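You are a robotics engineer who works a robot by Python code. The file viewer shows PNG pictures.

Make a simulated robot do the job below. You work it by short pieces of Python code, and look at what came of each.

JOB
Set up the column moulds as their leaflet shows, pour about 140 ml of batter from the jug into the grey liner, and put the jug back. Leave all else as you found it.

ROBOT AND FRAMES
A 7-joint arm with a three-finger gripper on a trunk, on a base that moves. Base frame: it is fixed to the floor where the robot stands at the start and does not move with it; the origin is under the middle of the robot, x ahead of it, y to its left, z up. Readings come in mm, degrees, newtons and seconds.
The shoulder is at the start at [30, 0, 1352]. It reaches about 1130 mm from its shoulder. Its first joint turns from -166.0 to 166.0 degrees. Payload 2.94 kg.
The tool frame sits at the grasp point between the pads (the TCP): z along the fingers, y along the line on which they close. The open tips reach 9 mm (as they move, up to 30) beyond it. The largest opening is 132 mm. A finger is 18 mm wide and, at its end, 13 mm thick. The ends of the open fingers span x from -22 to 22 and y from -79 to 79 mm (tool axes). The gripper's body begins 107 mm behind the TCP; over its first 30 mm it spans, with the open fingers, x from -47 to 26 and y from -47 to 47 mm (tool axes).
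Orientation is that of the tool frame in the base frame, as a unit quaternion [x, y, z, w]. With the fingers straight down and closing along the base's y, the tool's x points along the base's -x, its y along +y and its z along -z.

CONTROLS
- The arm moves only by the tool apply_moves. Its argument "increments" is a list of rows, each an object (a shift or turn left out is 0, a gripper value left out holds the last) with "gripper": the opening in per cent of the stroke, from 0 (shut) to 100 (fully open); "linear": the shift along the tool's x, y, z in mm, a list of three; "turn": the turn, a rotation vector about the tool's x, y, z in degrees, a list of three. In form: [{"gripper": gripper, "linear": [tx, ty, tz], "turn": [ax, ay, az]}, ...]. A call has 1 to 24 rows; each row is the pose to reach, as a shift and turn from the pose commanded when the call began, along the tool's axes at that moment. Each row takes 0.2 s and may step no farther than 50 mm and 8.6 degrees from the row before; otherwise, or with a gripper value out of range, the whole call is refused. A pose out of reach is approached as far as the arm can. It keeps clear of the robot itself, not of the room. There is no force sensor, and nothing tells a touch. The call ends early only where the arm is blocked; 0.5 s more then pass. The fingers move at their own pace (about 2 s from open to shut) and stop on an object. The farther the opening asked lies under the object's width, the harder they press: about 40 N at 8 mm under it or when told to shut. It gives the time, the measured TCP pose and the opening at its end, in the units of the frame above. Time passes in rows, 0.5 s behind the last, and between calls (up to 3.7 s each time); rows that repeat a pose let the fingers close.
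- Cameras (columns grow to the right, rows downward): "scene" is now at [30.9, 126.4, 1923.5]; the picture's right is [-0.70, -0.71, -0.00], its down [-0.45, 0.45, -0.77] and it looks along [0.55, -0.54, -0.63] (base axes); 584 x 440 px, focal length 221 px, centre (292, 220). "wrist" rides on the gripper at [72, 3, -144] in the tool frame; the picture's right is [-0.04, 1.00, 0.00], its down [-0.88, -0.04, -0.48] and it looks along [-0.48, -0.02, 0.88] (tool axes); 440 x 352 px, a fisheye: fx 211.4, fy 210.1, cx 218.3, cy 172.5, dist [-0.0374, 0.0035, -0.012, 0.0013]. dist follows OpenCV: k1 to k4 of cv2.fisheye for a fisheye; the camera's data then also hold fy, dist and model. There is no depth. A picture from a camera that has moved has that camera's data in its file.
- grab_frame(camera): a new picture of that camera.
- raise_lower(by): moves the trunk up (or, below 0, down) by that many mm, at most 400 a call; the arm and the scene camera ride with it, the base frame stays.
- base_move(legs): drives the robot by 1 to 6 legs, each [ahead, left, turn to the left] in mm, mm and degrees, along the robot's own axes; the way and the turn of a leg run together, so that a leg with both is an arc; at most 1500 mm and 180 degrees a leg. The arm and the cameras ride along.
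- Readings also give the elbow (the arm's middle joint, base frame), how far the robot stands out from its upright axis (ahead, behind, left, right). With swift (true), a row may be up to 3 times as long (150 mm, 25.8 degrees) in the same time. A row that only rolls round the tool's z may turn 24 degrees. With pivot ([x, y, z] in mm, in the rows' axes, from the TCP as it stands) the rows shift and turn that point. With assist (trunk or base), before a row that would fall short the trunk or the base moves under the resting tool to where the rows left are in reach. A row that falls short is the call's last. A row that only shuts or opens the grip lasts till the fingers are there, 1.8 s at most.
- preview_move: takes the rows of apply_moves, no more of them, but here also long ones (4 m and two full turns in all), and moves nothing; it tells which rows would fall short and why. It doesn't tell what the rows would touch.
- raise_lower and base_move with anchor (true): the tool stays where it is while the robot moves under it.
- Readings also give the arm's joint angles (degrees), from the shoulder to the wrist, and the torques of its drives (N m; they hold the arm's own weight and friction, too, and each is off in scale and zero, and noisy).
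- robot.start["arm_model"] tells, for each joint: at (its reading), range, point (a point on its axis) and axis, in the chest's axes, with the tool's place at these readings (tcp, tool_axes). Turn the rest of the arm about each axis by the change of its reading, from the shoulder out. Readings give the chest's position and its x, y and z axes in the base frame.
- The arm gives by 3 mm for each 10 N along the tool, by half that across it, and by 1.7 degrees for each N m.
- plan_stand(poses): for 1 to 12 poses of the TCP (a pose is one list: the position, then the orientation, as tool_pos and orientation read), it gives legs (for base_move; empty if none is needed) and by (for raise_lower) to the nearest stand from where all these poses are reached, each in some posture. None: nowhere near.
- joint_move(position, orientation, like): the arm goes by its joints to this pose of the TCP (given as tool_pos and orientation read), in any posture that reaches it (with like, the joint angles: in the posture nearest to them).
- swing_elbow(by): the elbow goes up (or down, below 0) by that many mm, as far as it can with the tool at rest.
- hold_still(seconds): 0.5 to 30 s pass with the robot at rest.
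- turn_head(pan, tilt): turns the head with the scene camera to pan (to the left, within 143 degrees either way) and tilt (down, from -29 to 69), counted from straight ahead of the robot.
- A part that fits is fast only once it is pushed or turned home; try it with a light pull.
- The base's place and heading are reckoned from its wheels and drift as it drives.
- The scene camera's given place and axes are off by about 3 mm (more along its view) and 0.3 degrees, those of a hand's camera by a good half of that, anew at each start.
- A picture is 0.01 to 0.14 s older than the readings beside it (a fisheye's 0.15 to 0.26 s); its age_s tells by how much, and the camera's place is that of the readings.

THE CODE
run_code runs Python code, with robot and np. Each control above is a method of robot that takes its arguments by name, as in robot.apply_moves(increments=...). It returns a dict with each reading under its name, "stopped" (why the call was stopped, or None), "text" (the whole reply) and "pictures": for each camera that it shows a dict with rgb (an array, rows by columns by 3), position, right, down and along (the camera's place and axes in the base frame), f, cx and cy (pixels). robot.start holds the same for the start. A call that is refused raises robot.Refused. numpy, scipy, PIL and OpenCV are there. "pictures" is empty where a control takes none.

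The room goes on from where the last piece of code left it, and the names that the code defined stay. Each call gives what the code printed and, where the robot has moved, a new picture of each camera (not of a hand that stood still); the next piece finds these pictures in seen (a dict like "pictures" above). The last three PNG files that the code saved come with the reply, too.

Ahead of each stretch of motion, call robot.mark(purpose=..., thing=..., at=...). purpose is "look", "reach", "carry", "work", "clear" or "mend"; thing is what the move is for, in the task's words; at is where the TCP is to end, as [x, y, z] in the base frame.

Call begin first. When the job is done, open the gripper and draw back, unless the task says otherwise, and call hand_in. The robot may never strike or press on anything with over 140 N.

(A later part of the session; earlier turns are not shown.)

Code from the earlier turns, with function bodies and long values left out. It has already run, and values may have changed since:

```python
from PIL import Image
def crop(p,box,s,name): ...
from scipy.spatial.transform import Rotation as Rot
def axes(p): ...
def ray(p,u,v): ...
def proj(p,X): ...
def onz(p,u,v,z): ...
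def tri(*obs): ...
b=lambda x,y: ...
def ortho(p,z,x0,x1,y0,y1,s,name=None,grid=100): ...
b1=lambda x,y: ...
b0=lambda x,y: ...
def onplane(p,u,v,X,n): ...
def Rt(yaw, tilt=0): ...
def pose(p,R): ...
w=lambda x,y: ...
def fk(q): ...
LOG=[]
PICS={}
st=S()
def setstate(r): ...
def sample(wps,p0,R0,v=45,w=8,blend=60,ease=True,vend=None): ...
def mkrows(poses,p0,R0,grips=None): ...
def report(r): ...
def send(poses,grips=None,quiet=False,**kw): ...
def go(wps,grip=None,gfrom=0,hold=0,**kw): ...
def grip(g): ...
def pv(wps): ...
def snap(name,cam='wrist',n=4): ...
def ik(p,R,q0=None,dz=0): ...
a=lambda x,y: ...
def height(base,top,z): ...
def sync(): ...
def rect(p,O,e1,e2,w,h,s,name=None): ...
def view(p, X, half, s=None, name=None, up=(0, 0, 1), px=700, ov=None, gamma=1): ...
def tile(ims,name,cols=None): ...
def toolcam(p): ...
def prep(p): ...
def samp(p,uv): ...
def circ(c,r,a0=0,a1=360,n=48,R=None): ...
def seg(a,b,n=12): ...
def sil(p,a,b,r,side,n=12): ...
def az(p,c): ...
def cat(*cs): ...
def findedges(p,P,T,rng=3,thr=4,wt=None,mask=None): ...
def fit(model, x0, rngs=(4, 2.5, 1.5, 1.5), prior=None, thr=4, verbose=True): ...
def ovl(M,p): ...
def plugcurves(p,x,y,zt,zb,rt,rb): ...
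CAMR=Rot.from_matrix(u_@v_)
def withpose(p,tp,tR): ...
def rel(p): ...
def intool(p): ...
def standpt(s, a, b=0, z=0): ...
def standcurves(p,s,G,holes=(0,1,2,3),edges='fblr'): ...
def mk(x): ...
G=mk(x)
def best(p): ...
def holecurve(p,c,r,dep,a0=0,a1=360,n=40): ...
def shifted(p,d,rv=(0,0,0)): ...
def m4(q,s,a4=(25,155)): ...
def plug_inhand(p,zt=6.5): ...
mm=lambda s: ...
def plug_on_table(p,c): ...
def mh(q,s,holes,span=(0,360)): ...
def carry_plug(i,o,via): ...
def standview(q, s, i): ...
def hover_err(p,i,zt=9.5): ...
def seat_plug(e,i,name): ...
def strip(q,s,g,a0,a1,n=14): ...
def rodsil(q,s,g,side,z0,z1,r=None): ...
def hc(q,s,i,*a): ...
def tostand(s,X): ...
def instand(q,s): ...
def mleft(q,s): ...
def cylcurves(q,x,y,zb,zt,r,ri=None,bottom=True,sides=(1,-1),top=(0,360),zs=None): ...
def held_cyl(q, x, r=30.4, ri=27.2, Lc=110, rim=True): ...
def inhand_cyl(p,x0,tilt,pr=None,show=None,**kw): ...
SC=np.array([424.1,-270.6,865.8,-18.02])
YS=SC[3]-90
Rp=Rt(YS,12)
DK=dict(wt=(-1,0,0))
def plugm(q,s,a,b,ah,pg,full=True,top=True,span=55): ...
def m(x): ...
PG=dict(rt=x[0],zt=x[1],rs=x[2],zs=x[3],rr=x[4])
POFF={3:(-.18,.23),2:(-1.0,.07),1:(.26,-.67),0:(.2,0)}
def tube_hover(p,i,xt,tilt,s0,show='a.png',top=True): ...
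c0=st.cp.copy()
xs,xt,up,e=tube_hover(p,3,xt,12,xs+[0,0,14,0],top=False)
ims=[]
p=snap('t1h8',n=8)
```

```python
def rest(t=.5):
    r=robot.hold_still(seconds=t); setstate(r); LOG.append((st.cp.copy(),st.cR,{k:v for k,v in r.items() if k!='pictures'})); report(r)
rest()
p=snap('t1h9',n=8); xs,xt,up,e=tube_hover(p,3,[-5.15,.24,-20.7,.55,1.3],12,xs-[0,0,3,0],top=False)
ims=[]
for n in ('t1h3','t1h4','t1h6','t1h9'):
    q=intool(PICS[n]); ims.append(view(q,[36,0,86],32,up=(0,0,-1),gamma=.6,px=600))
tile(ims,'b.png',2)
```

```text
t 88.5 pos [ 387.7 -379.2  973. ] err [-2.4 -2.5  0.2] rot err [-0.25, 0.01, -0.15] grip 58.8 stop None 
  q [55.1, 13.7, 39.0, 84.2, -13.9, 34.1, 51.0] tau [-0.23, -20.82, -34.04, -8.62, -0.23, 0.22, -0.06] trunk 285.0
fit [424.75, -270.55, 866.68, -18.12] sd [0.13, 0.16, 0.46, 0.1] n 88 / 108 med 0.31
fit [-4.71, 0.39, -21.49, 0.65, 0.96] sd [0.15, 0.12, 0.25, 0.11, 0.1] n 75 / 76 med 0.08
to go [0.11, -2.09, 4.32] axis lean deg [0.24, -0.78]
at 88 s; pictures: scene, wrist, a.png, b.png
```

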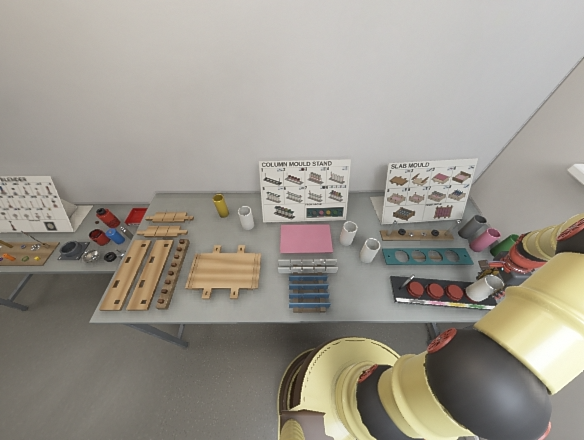

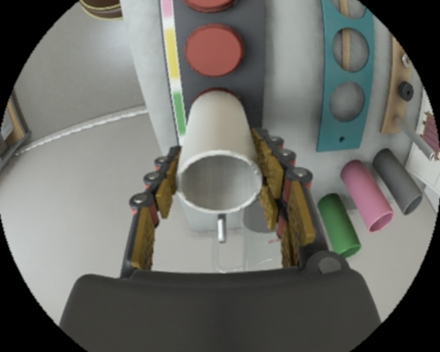

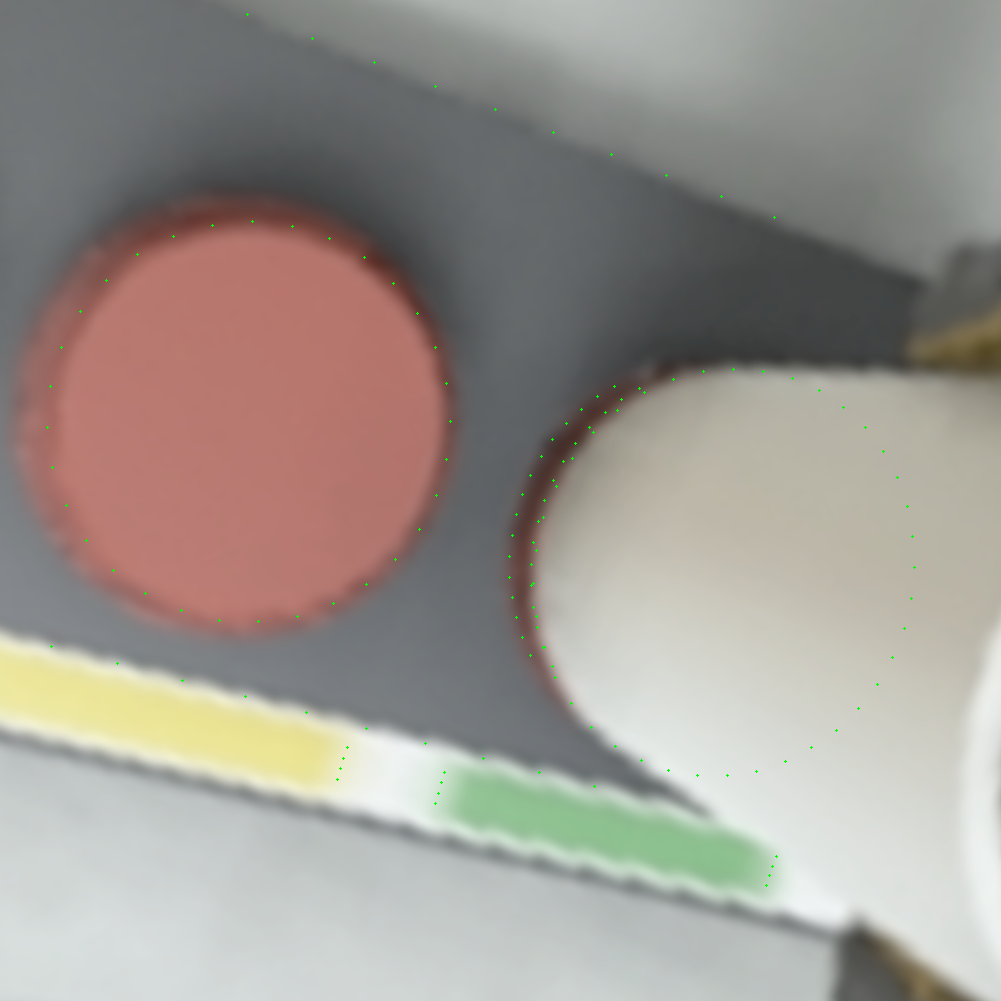

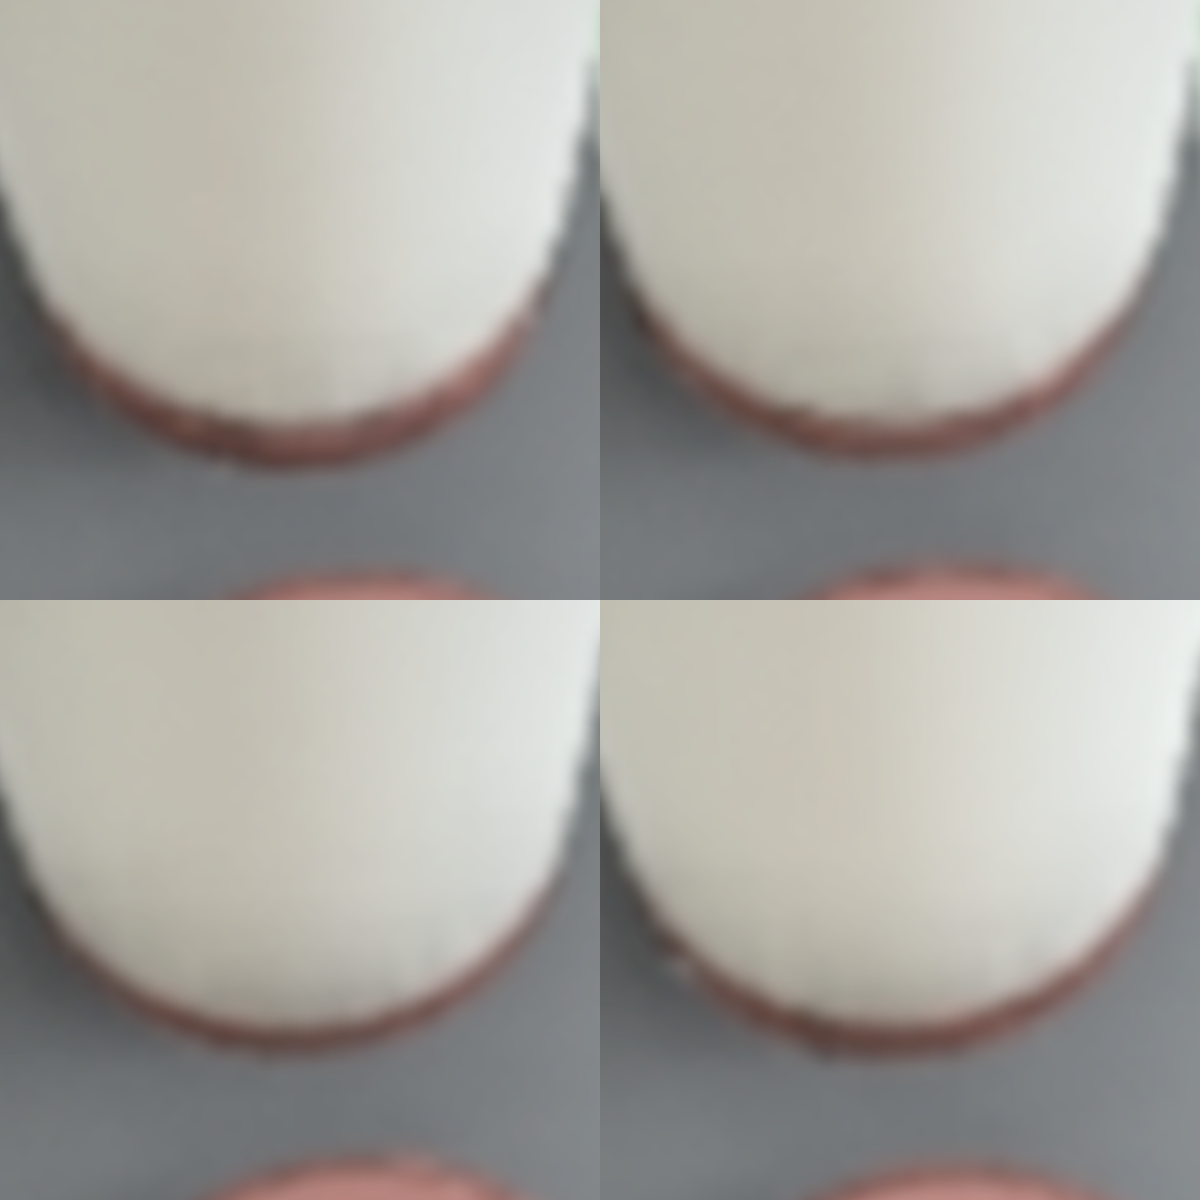

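```python
c0=st.cp.copy()
send([(c0+[0,0,4],Rp)]*2)
p=snap('t1h10',n=8); xs,xt,up,e=tube_hover(p,3,xt,12,xs,top=False)
ims=[]
for n in ('t1h3','t1h4','t1h9','t1h10'):
    q=intool(PICS[n]); ims.append(view(q,[36,0,86],32,up=(0,0,-1),gamma=.6,px=600))
tile(ims,'a.png',2)
```

```text
t 89.3 pos [ 387.3 -379.7  977.2] err [-2.8 -3.   0.4] rot err [0.19, 0.2, -0.09] grip 58.8 stop None 
  q [55.1, 13.8, 38.5, 84.0, -13.6, 35.2, 50.6] tau [-0.75, -20.73, -34.66, -9.48, -0.37, -0.36, -0.03] trunk 285.0
fit [426.1, -271.66, 865.45, -18.03] sd [0.14, 0.18, 0.56, 0.12] n 69 / 108 med 0.23
fit [-4.29, 0.05, -21.56, 0.44, 0.5] sd [0.14, 0.12, 0.24, 0.11, 0.09] n 74 / 76 med 0.11
to go [2.12, -3.54, -0.9] axis lean deg [0.46, -0.76]
at 89 s; pictures: scene, wrist, a.png
```

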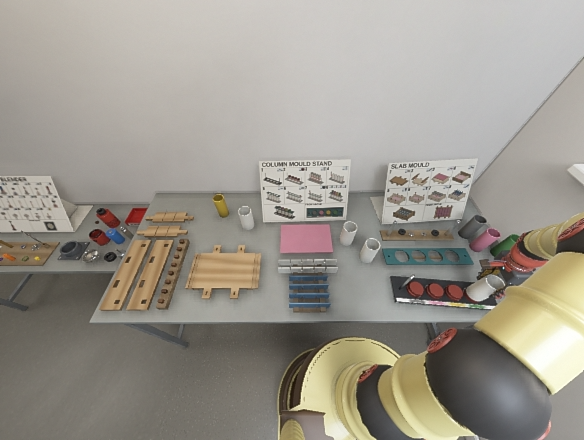

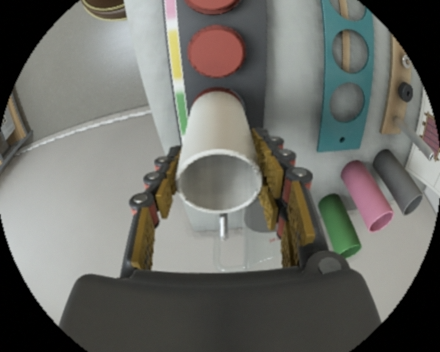

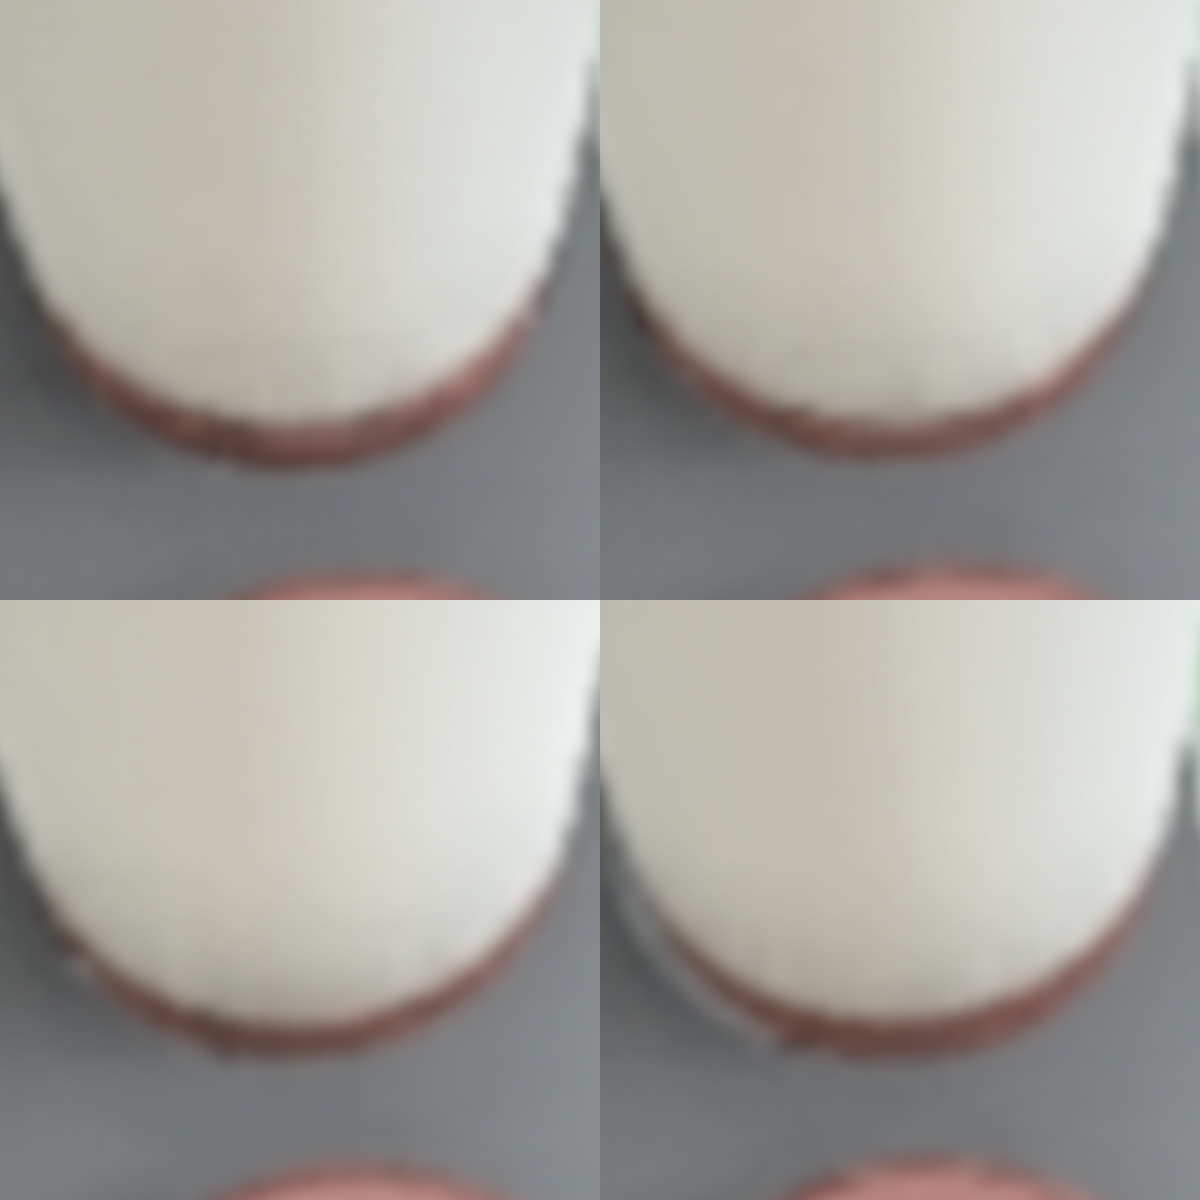

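```python
def stand_nb(p,i,s0):
    q=rel(p); a=(i-1.5)*75
    def m(s):
        M=strip(q,s,G,max(a-130,-190),a-5)
        if i>=1: M+=[(q,circ(standpt(s,a-75+POFF[i-1][0],POFF[i-1][1],PG['zt']),PG['rt'],n=32),DK)]
        else: M+=[(q,seg(standpt(s,-G['L'],-35),standpt(s,-G['L'],50),14))]
        for j in range(max(i-1,0),i+1):
            for sg in (-1,1): M+=[(q,seg(standpt(s,(j-1.5)*75+sg*29.5,-43),standpt(s,(j-1.5)*75+sg*29.5,-48),4))]
        return M
    return fit(m,s0,rngs=(2.5,1.5,1.2,1),prior=lambda x:np.r_[(x[3]-SC[3])/.1]),q
for n,z,x0 in (('t1h4',861.5,[-3.85,-.3,-18.2,0,.2]),('t1h5',852,[-4.1,-.25,-18.5,0,.6]),('t1h9',866.7,[-4.7,.4,-21.5,.65,.96]),('t1h10',865.5,xt)):
    s,q=stand_nb(PICS[n],3,[425,-270.5,z,-18.05]); x_,u_=inhand_cyl(PICS[n],x0,12); Rm=Rot.from_matrix(axes(q))*CAMR.inv()
    print(n,'tube foot in stand axes',np.round(tostand(s,PICS[n]['cp']+Rm.apply(x_[:3]-110*u_)),2).tolist(), 'plug foot',np.round(tostand(s,PICS[n]['cp']+Rm.apply(x_[:3]-126*u_)),2).tolist())
```

```text
fit [424.77, -269.63, 861.15, -18.03] sd [0.13, 0.18, 0.5, 0.09] n 53 / 76 med 0.22
fit [-3.83, -0.34, -18.21, -0.11, 0.23] sd [0.14, 0.11, 0.27, 0.1, 0.1] n 76 / 76 med 0.15
t1h4 tube foot in stand axes [111.22, -0.61, 19.23] plug foot [111.14, -0.65, 3.23]
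fit [424.51, -270.51, 852.19, -18.04] sd [0.15, 0.16, 0.54, 0.09] n 59 / 76 med 0.18
fit [-4.06, -0.24, -18.57, 0.02, 0.63] sd [0.14, 0.12, 0.27, 0.11, 0.1] n 74 / 76 med 0.11
t1h5 tube foot in stand axes [110.78, -0.17, 16.59] plug foot [110.66, -0.18, 0.59]
fit [424.88, -269.71, 865.6, -18.02] sd [0.13, 0.18, 0.53, 0.08] n 59 / 76 med 0.23
fit [-4.68, 0.35, -21.53, 0.64, 0.96] sd [0.15, 0.12, 0.25, 0.11, 0.1] n 75 / 76 med 0.13
t1h9 tube foot in stand axes [111.17, -0.58, 19.21] plug foot [110.98, -0.71, 3.21]
fit [426.13, -271.59, 865.39, -18.0] sd [0.14, 0.19, 0.56, 0.09] n 52 / 76 med 0.2
fit [-4.3, 0.06, -21.54, 0.43, 0.5] sd [0.14, 0.12, 0.24, 0.11, 0.09] n 74 / 76 med 0.11
t1h10 tube foot in stand axes [109.68, -2.93, 23.36] plug foot [109.51, -3.12, 7.36]
at 89 s; pictures: none, as the robot has not moved
```

```python
def foot(p,i,x0,tilt,z=865.5):
    s,q=stand_nb(p,i,[425,-270.5,z,-18.05]); x_,u_=inhand_cyl(p,x0,tilt); Rm=Rot.from_matrix(axes(q))*CAMR.inv()
    f=tostand(s,p['cp']+Rm.apply(x_[:3]-110*u_))-[(i-1.5)*75,0,0]; print('tube foot rel. seat',np.round(f,2).tolist(),'lean',np.round(np.degrees(Rm.apply(u_)[:2]),2).tolist()); return s,x_,f
c0=st.cp+[1.5,-1.2,0]
send([(c0+[0,0,-z],Rp) for z in (.5,3,7,10,10)])
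p=snap('t1h11'); s,xt,f=foot(p,3,xt,12)
view(intool(p),[36,0,86],45,up=(0,0,-1),gamma=.6,px=600,name='a.png');
```

```text
t 90.4 pos [ 388.3 -380.8  970.2] err [-3.3 -2.9  3.4] rot err [-0.06, 0.15, -0.07] grip 58.8 stop None 
  q [54.9, 14.5, 38.8, 83.7, -13.8, 34.5, 51.0] tau [-0.99, -18.67, -31.71, -8.61, -0.05, -0.46, 0.07] trunk 285.0
fit [425.51, -270.94, 862.15, -18.02] sd [0.13, 0.18, 0.48, 0.08] n 56 / 76 med 0.19
fit [-4.45, 0.06, -21.37, 0.4, 0.6] sd [0.13, 0.11, 0.24, 0.1, 0.09] n 75 / 76 med 0.08
tube foot rel. seat [-1.4, -0.07, 16.46] lean [0.34, -0.61]
at 90 s; pictures: scene, wrist, a.png
```

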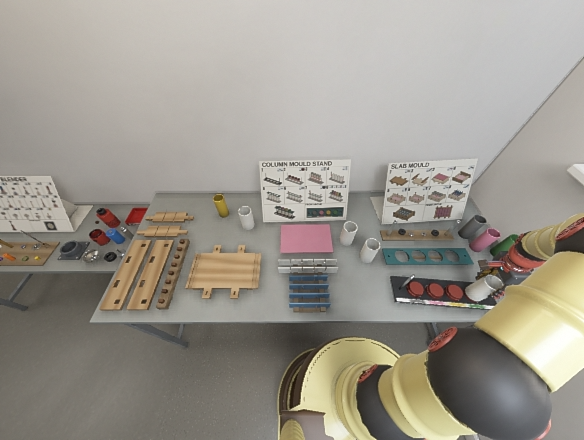

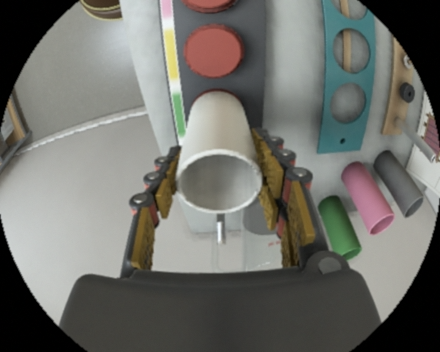

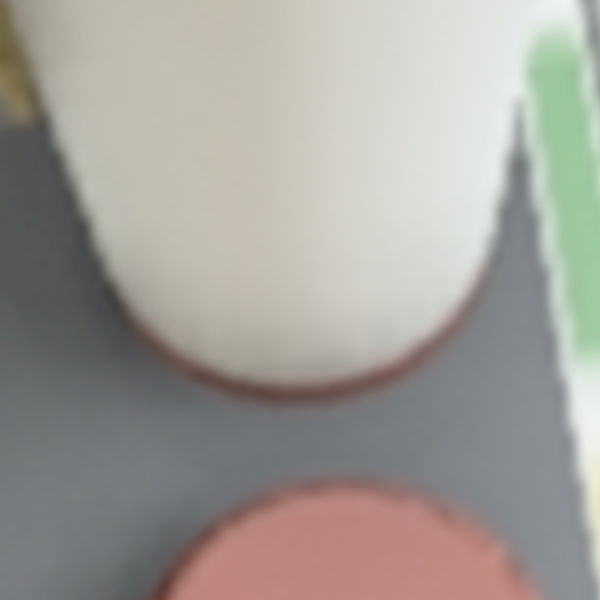

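```python
robot.mark(purpose="clear",thing="tube",at=[392,-378,1040])
grip(64); p=snap('t1rel')
robot.mark(purpose="reach",thing="tube",at=[949,456,945])
R2=Rt(-13)
go([(st.cp+[0,0,100],Rp,45),(standpt(SC,-100,40,215),Rt(YS+20,6),120),([780,270,1075],Rt(-35),150),([945,456,1015],R2)],grip=66,v=48,w=8.4,hold=1)
p=snap('t2'); q=rel(p)
m=lambda x:cylcurves(q,x[0],x[1],x[2]-x[3],x[2],30.4,27.2)
x2=fit(m,[949,456,964,113],rngs=(6,3,2,1.2))
view(q,[x2[0],x2[1],915],80,ov=ovl(m(x2),q),name='a.png');
```

```text
t 91.6 pos [ 388.1 -379.7  967.4] err [-3.5 -1.8  0.6] rot err [0.03, 0.22, -0.08] grip 84.8 stop None 
  q [54.9, 14.6, 38.9, 83.6, -13.9, 34.3, 51.1] tau [-0.33, -20.0, -34.59, -9.6, -0.21, -0.22, 0.03] trunk 285.0
t 98.9 pos [ 945.3  452.2 1012.7] err [ 0.3 -3.8 -2.3] rot err [-0.47, -0.06, -0.1] grip 86.9 stop None 
  q [-31.1, 47.7, 16.6, 46.6, -0.4, 68.8, 31.3] tau [-0.52, -28.38, -38.0, -11.45, -0.1, 0.03, 0.07] trunk 285.0
fit [946.79, 452.11, 961.42, 112.03] sd [0.19, 0.11, 0.53, 2.2] n 74 / 74 med 0.17
at 99 s; pictures: scene, wrist, a.png
```

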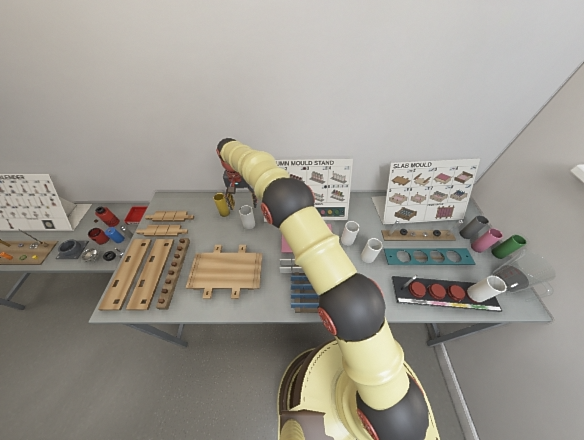

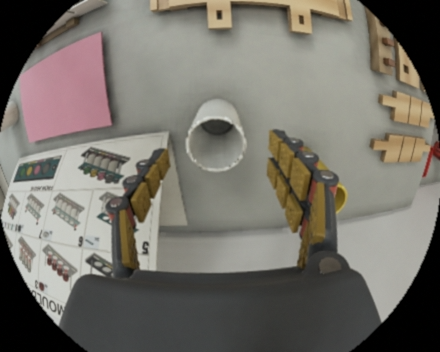

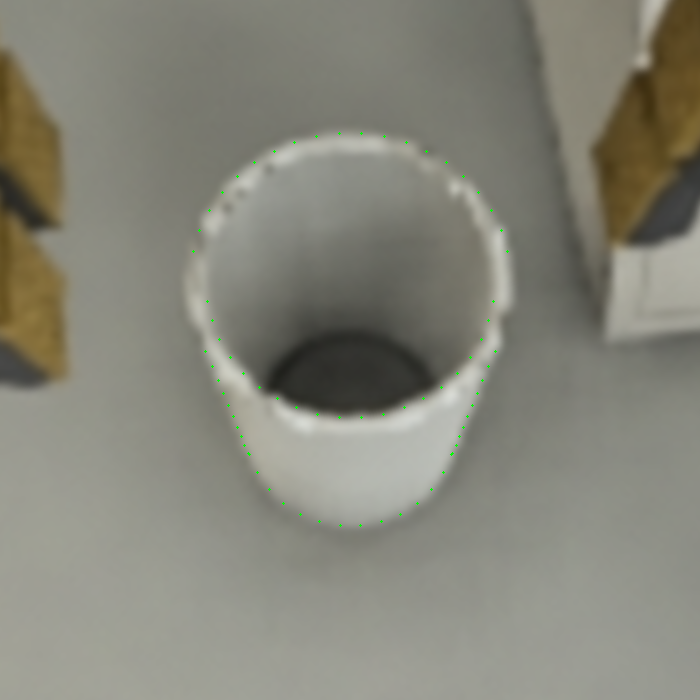

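```python
go([([x2[0],x2[1],985],R2,15),([x2[0],x2[1],944],R2)],v=30); grip(36)
xt,up=inhand_cyl(snap('t2g'),[0,0,-18,0,0],0,show='b.png')
robot.mark(purpose="carry",thing="tube",at=[412,-306,987])
Rp=Rt(YS); bot=xt[:3]-110*up
T=standpt(SC,37.5-1+(-1.1),0,28+4)-Rp.apply(bot); print(T)
wps=[(st.cp+[-10,0,140],R2,70),([690,140,1130],Rt(-50),200),(standpt(SC,-20,10,262),Rt(YS+5),60),(T+[0,0,90],Rp,25),(T,Rp)]
pv(wps); go(wps,v=48,w=8.4,hold=1)
p=snap('t2h'); xs,xt,up,e=tube_hover(p,2,xt,0,SC)
```

```text
t 100.1 pos [947.1 449.2 940.9] err [ 0.3 -2.9 -3.1] rot err [-0.34, 0.04, -0.1] grip 86.9 stop None 
  q [-30.9, 51.3, 18.8, 46.5, -0.4, 63.1, 31.1] tau [-0.33, -30.05, -38.64, -10.76, -0.07, -0.11, -0.07] trunk 285.0
t 101.6 pos [946.8 448.9 940.6] err [ 0.  -3.2 -3.4] rot err [-0.34, 0.04, -0.1] grip 58.7 stop None 
  q [-30.8, 51.2, 18.9, 46.7, -0.2, 63.0, 31.0] tau [0.02, -29.33, -37.97, -10.67, -0.16, 0.04, 0.07] trunk 285.0
fit [-0.58, -0.9, -19.04, -0.43, 0.31] sd [0.16, 0.14, 0.29, 0.11, 0.1] n 71 / 76 med 0.09
[ 413.2 -304.3  988.8]
every row is in reach
t 108.5 pos [ 410.3 -307.6  988.7] err [-2.9 -3.3 -0.1] rot err [-0.32, 0.05, 0.2] grip 58.7 stop None 
  q [53.8, 11.8, 35.3, 88.9, -0.2, 43.6, 41.3] tau [-0.56, -19.3, -33.31, -9.49, -0.23, -0.06, 0.03] trunk 285.0
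fit [425.84, -269.94, 864.85, -18.03] sd [0.14, 0.15, 0.69, 0.11] n 72 / 124 med 0.21
fit [-0.64, -0.69, -19.23, -0.37, 0.71] sd [0.15, 0.12, 0.27, 0.11, 0.1] n 75 / 76 med 0.16
to go [1.22, -0.54, -10.72] axis lean deg [-0.52, -0.24]
at 108 s; pictures: scene, wrist, b.png, a.png
```

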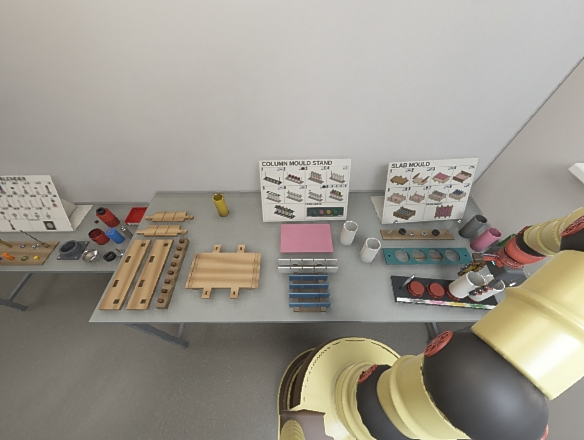

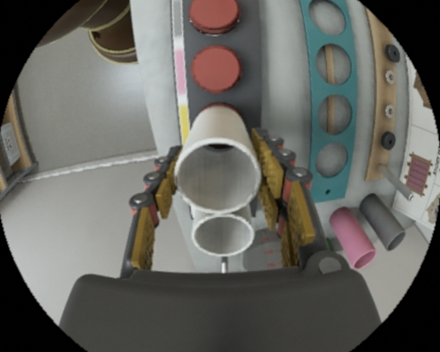

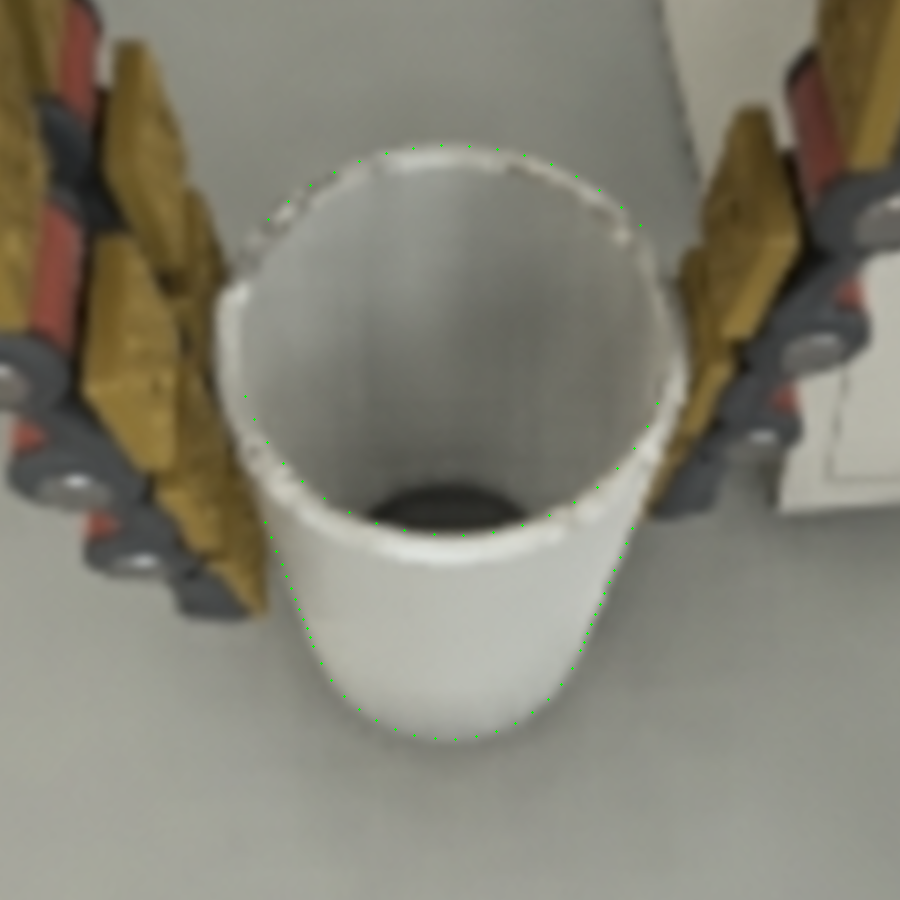

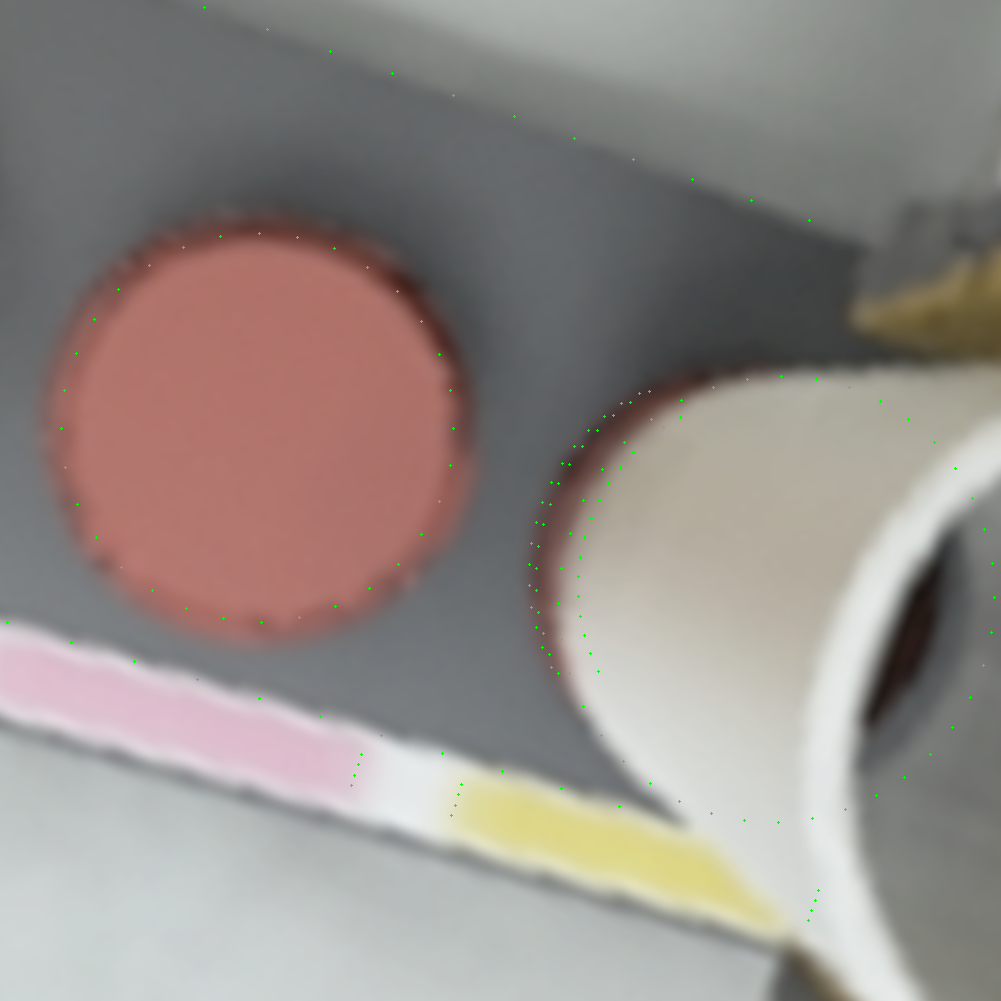

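```python
AD=standpt(SC,1)-SC[:3]; BD=standpt(SC,0,1)-SC[:3]
def jac_force(r,tau0):
    q=np.array(r['joint angles']); C=Rot.from_matrix(np.array(r['chest axes']).T); t0,R0,_=fk(q); J=[]
    for i in range(7):
        dq=q.copy(); dq[i]+=.01; t1,_,_=fk(dq); J.append(C.apply(t1-t0)/np.radians(.01)/1000)
    J=np.array(J); d=np.array(r['joint torques'])-tau0
    return float(-(J[1:4,2]@d[1:4])/(J[1:4,2]@J[1:4,2]))
tau0=np.array(st.r['joint torques'])
robot.mark(purpose="work",thing="tube",at=[414,-305,972])
c0=st.cp-.5*AD+1.0*BD
r=send([(c0+[0,0,-z],Rp) for z in (1,5,10)]); F=jac_force(r,tau0); print('F',F)
if abs(F)<6 and st.p[2]<981.5:
    c0=st.cp.copy(); r=send([(c0+[0,0,-z],Rp) for z in (6,12,17,21)]); print('F',jac_force(r,tau0))
p=snap('t2h2'); s,xt,f=foot(p,2,xt,0,865.5-(st.p[2]-st.cp[2]))
```

```text
t 109.3 pos [ 411.5 -306.6  980. ] err [-2.8 -2.5  1.2] rot err [-0.52, 0.33, 0.04] grip 58.7 stop None 
  q [53.3, 12.2, 35.8, 89.0, -0.8, 42.5, 42.2] tau [-1.05, -17.92, -29.82, -7.73, 0.21, -0.05, -0.06] trunk 285.0
F 4.652867324580607
t 110.5 pos [ 411.6 -309.4  970.3] err [-2.7 -5.3 12.5] rot err [-0.45, 0.24, 0.2] grip 58.7 stop None 
  q [53.4, 13.7, 36.0, 88.0, -0.7, 41.9, 41.9] tau [-2.25, -9.41, -16.31, -3.1, 0.56, -0.84, 0.09] trunk 285.0
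F 24.151216343640503
fit [423.64, -270.06, 847.86, -18.0] sd [0.15, 0.16, 0.69, 0.09] n 54 / 76 med 0.24
fit [-1.15, -0.46, -19.74, -0.06, 1.17] sd [0.14, 0.11, 0.26, 0.1, 0.1] n 74 / 76 med 0.18
tube foot rel. seat [-2.33, 1.19, 19.64] lean [-0.15, -0.53]
at 111 s; pictures: scene, wrist
```

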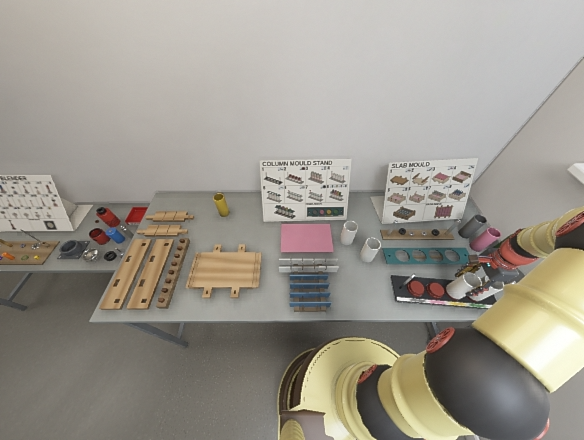

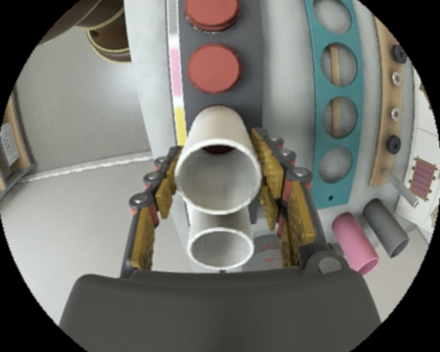

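```python
c0=st.cp.copy(); r=send([(c0+[0,0,-z],Rp) for z in (4,7)]); print('F',jac_force(r,tau0)); zs=st.p[2]
pA=snap('t2h3',n=8)
c0=st.cp.copy(); r=send([(np.r_[c0[:2],z],Rp) for z in (c0[2]+10,zs,zs+4.5,zs+4.5)]); print('F',jac_force(r,tau0))
pB=snap('t2h4',n=8)
def cmp(names,name='a.png'):
    tile([view(intool(PICS[n]),[0,0,60],48,up=(0,0,-1),gamma=.5,px=480) for n in names],name)
cmp(['t2h','t2h3','t2h4'])
for P,z in ((pA,846),(pB,865)): s,xt,f=foot(P,2,xt,0,z)
```

```text
t 111.3 pos [ 412.2 -308.8  964.6] err [-2.1 -4.7 13.8] rot err [-0.75, 0.45, 0.2] grip 58.7 stop None 
  q [53.3, 14.0, 36.3, 88.0, -0.9, 41.1, 42.2] tau [-2.18, -8.68, -14.26, -2.17, 0.8, -0.93, -0.02] trunk 285.0
F 26.77569415664244
t 112.4 pos [ 413.3 -306.3  968. ] err [-1.  -2.2 -1.1] rot err [-0.75, 0.45, 0.2] grip 58.7 stop None 
  q [53.3, 12.8, 36.4, 89.0, -0.9, 41.0, 42.2] tau [-0.89, -20.28, -32.22, -7.95, 0.27, 0.35, 0.02] trunk 285.0
F 0.7309317025424116
fit [423.42, -270.47, 848.61, -18.04] sd [0.13, 0.15, 0.59, 0.09] n 62 / 76 med 0.27
fit [-1.52, -0.27, -24.21, 0.17, 1.46] sd [0.14, 0.1, 0.24, 0.1, 0.09] n 74 / 76 med 0.17
tube foot rel. seat [-2.69, 0.97, 16.38] lean [0.1, -0.68]
fit [423.3, -271.71, 866.27, -18.02] sd [0.13, 0.16, 0.54, 0.09] n 60 / 76 med 0.26
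fit [-0.81, -0.12, -25.55, 0.28, 0.56] sd [0.13, 0.1, 0.25, 0.1, 0.09] n 75 / 76 med 0.17
tube foot rel. seat [-2.9, 0.66, 18.39] lean [0.47, 0.15]
at 112 s; pictures: scene, wrist, a.png
```

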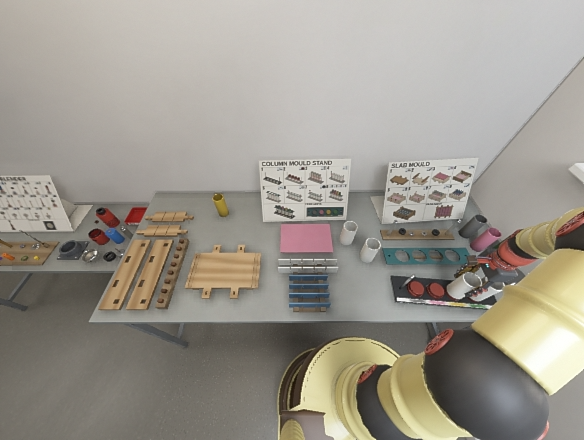

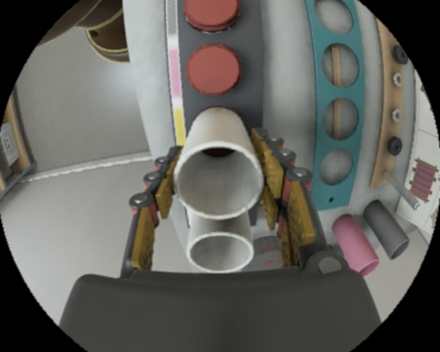

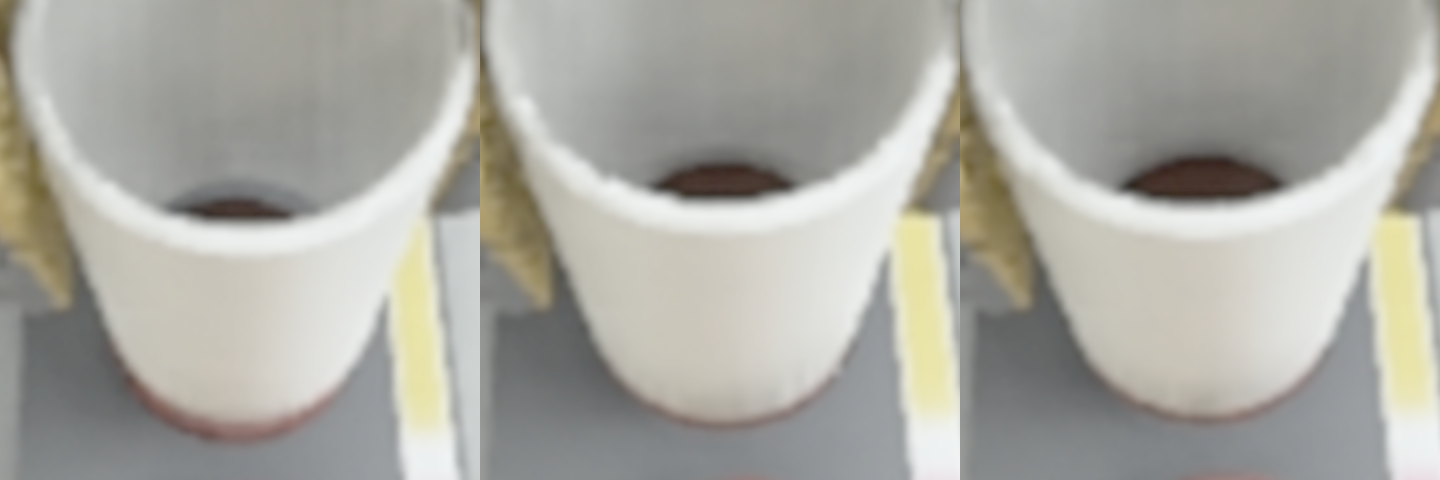

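```python
def plug_in_tube(p,x0,tilt=0):
    x,up=inhand_cyl(p,x0,tilt); q=intool(p); R=Rot.from_rotvec(np.radians([x[3],x[4],0]))*Rt(0,tilt).inv()
    d=R.inv().apply(q['position']-x[:3]); a=np.degrees(np.arctan2(d[1],d[0]))
    y=fit(lambda y:[(q,circ(x[:3]-up*y[0],26.4,a+180-22,a+180+22,14,R),dict(wt=(0,.5,.5)))],[100.],rngs=(3,2,1.5))
    return y[0]
print(plug_in_tube(PICS['t2h3'],[-1.5,-.3,-24.2,.17,1.46]),plug_in_tube(PICS['t2h4'],[-.8,-.1,-25.5,.28,.56]),plug_in_tube(PICS['t2h2'],[-1.15,-.46,-19.7,0,1.17]))
```

```text
fit [-1.52, -0.25, -24.2, 0.19, 1.46] sd [0.14, 0.1, 0.24, 0.1, 0.09] n 74 / 76 med 0.16
fit [101.87] sd [0.31] n 14 / 14 med 0.12
fit [-0.81, -0.14, -25.55, 0.26, 0.56] sd [0.13, 0.1, 0.25, 0.09, 0.09] n 75 / 76 med 0.17
fit [101.91] sd [0.32] n 14 / 14 med 0.12
fit [-1.16, -0.46, -19.7, -0.07, 1.17] sd [0.14, 0.11, 0.26, 0.1, 0.1] n 74 / 76 med 0.18
fit [102.04] sd [0.33] n 14 / 14 med 0.12
101.87022549381759 101.9050178654592 102.0361842951131
at 112 s; pictures: none, as the robot has not moved
```

```python
send([(st.cp+[0,0,-5],Rp)],quiet=True)
robot.mark(purpose="clear",thing="tube",at=[414,-305,1040])
grip(64); p=snap('t2rel')
robot.mark(purpose="reach",thing="tube",at=[754,9,943])
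go([(st.cp+[0,0,85],Rp,30),([600,-130,1058],Rp,100),([754,9,1045],Rp,25),([754,9,1005],Rp)],grip=66,v=48,w=8.4)
p=snap('t3'); q=rel(p)
m=lambda x:cylcurves(q,x[0],x[1],x[2]-113,x[2],30.4,27.2)
x3=fit(m,[754,9,961],rngs=(6,3,2,1.2))
x4=fit(m,[649,-50,961],rngs=(6,3,2,1.2))
view(q,[x3[0],x3[1],915],80,ov=ovl(m(x3),q),name='a.png');
```

```text
t 113.8 pos [ 413.2 -306.3  964.5] err [-1.1 -2.2  0.4] rot err [0.19, 0.13, -0.37] grip 84.1 stop None 
  q [53.6, 13.6, 36.3, 88.4, -0.1, 41.6, 41.8] tau [-0.3, -18.93, -32.53, -8.61, -0.1, 0.05, -0.04] trunk 285.0
t 117.6 pos [ 753.4    7.6 1003. ] err [-0.6 -1.4 -2. ] rot err [-0.23, 0.12, -0.28] grip 86.9 stop None 
  q [6.5, 16.1, 32.3, 83.5, -0.1, 47.9, 88.9] tau [-0.23, -20.5, -33.92, -9.71, -0.16, 0.0, -0.04] trunk 285.0
fit [750.11, 6.67, 960.42] sd [0.15, 0.18, 0.51] n 71 / 74 med 0.29
fit [648.0, -44.03, 968.05] sd [0.55, 0.54, 0.79] n 52 / 74 med 0.36
at 118 s; pictures: scene, wrist, a.png
```

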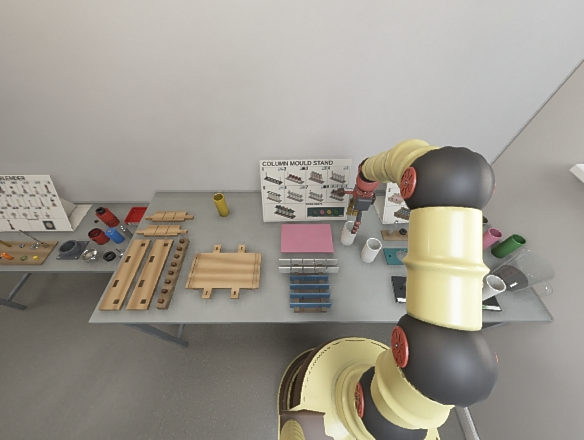

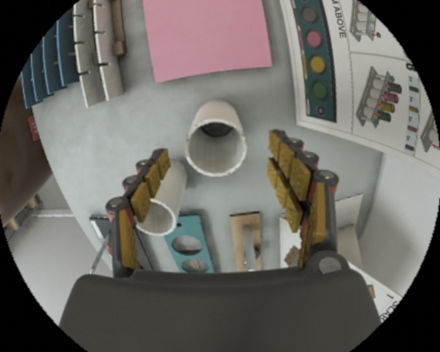

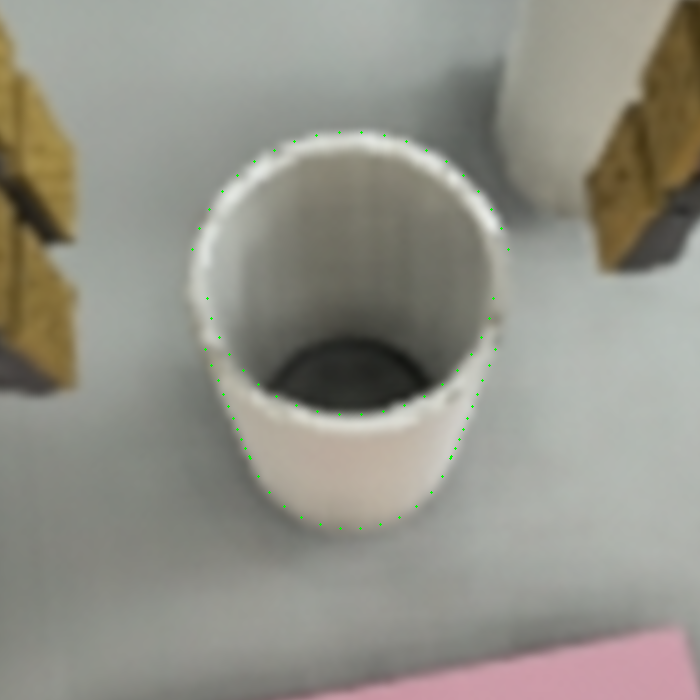

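```python
go([([x3[0],x3[1],980],Rp,15),([x3[0],x3[1],943],Rp)],v=30); grip(36)
xt,up=inhand_cyl(snap('t3g'),[0,0,-18,0,0],0)
robot.mark(purpose="carry",thing="tube",at=[436,-235,987])
bot=xt[:3]-110*up
T=standpt(SC,-37.5+POFF[1][0]-1.2,POFF[1][1]+.5,28+4)-Rp.apply(bot); print(T)
wps=[(st.cp+[0,0,150],Rp,30),(standpt(SC,-45,60,228),Rp,60),(T+[0,0,85],Rp,15),(T,Rp)]
go(wps,v=48,w=8.4,hold=1)
p=snap('t3h'); s,xt,f=foot(p,1,xt,0)
xs,xt,up,e=tube_hover(p,1,xt,0,s,top=False)
```

```text
t 118.9 pos [749.1   3.6 943.2] err [-1.  -3.1  0.2] rot err [-0.23, 0.12, -0.28] grip 86.9 stop None 
  q [6.9, 19.6, 35.0, 83.2, -0.2, 41.9, 88.5] tau [-0.5, -20.41, -32.95, -8.71, -0.14, -0.14, 0.11] trunk 285.0
t 120.0 pos [750.5   4.  941.5] err [ 0.4 -2.7 -1.5] rot err [-0.23, 0.12, -0.28] grip 58.6 stop None 
  q [6.8, 19.8, 35.0, 83.1, -0.2, 42.0, 88.6] tau [-0.25, -20.7, -33.61, -9.06, -0.11, -0.17, 0.04] trunk 285.0
fit [0.93, -0.13, -18.16, 0.05, 0.57] sd [0.14, 0.13, 0.28, 0.12, 0.11] n 70 / 76 med 0.16
[ 435.4 -236.   989.6]
t 124.3 pos [ 431.8 -236.6  987.5] err [-3.6 -0.6 -2.1] rot err [-0.16, 0.03, -0.28] grip 58.6 stop None 
  q [48.4, 5.3, 37.1, 97.1, -0.2, 40.2, 47.0] tau [-0.14, -17.22, -31.54, -8.92, -0.17, -0.05, -0.04] trunk 285.0
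fit [426.02, -272.44, 864.54, -18.06] sd [0.22, 0.2, 0.69, 0.09] n 59 / 76 med 0.24
fit [0.86, -0.19, -18.03, -0.11, 0.91] sd [0.14, 0.1, 0.25, 0.1, 0.1] n 75 / 76 med 0.18
tube foot rel. seat [-2.43, -2.4, 33.13] lean [-0.3, -0.7]
fit [425.81, -272.67, 865.24, -18.12] sd [0.24, 0.15, 0.57, 0.11] n 78 / 108 med 0.27
fit [0.87, -0.18, -18.04, -0.1, 0.91] sd [0.14, 0.1, 0.26, 0.1, 0.09] n 75 / 76 med 0.17
to go [0.65, -3.34, -10.03] axis lean deg [-0.29, -0.7]
at 124 s; pictures: scene, wrist, a.png
```

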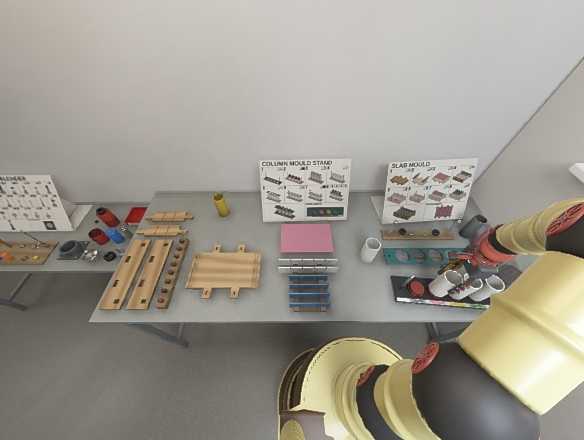

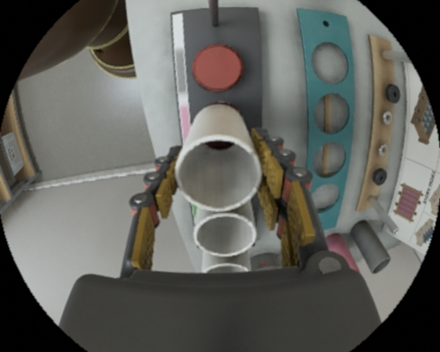

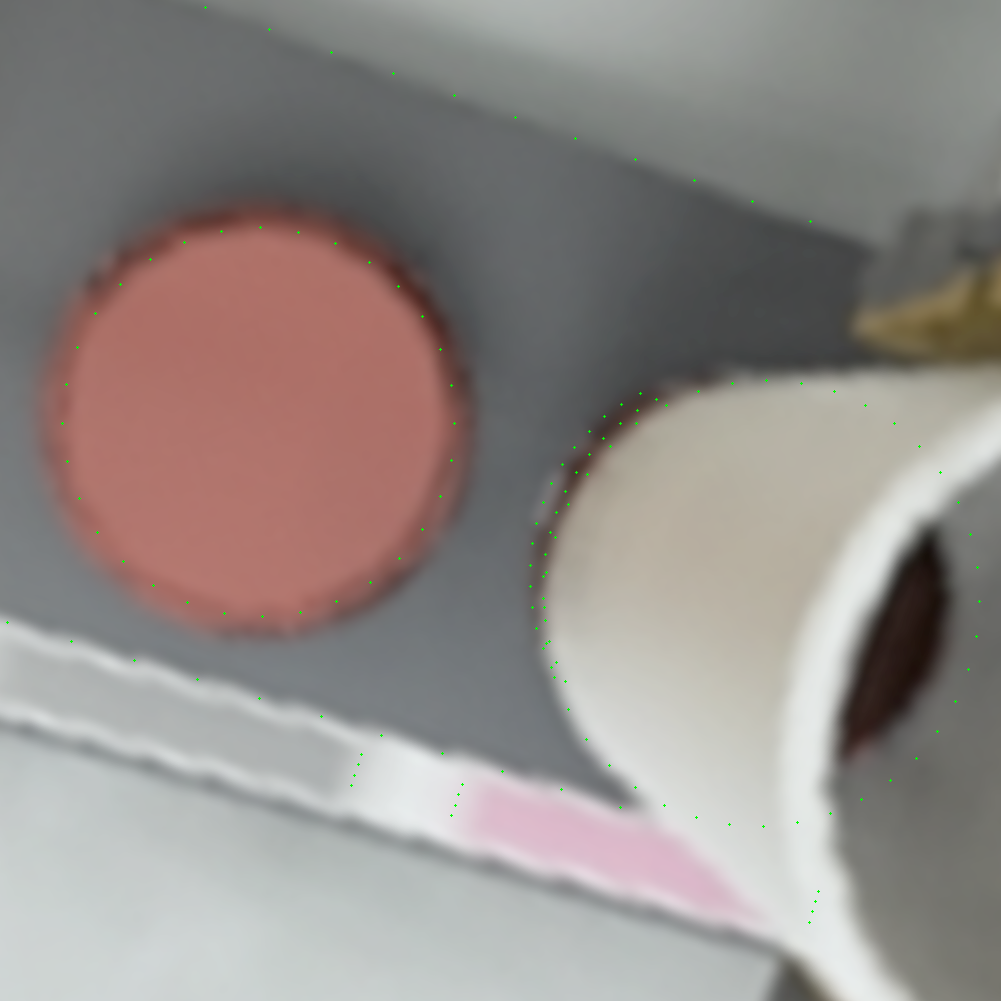

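```python
def press_tube(da,db,i,name):
    global xt
    tau0=np.array(st.r['joint torques']); c0=st.cp+da*AD+db*BD
    robot.mark(purpose="work",thing="tube",at=[c0[0],c0[1],971])
    r=send([(c0+[0,0,-z],Rp) for z in (1,5,11)]); F=jac_force(r,tau0); print('F',F)
    if abs(F)>6 or st.p[2]>981.5: print('not started'); return False
    c0=st.cp.copy(); r=send([(c0+[0,0,-z],Rp) for z in (6,13,19,24)]); print('F',jac_force(r,tau0)); zs=st.p[2]
    pA=snap(name+'p'); c0=st.cp.copy()
    r=send([(np.r_[c0[:2],z],Rp) for z in (c0[2]+10,zs+2,zs+5,zs+5)]); print('F',jac_force(r,tau0))
    pB=snap(name+'l'); return True
ok=press_tube(1.4,2.0,1,'t3')
if ok:
    for n,z in (('t3p',849),('t3l',866)):
        best_=None
        s,x_,f=foot(PICS[n],1,xt+[0,0,-2.5,0,0],0,z); print('plug top below rim',plug_in_tube(PICS[n],x_))
    cmp(['t3h','t3p','t3l'])
```

```text
t 125.1 pos [ 436.6 -239.3  983.3] err [-0.3 -1.4  4.7] rot err [-0.27, 0.37, -0.37] grip 58.6 stop None 
  q [48.1, 6.4, 37.2, 96.3, -0.6, 40.0, 47.7] tau [0.11, -13.0, -25.06, -7.11, -0.25, -0.51, -0.01] trunk 285.0
F 10.032163471427536
not started
at 125 s; pictures: scene, wrist
```

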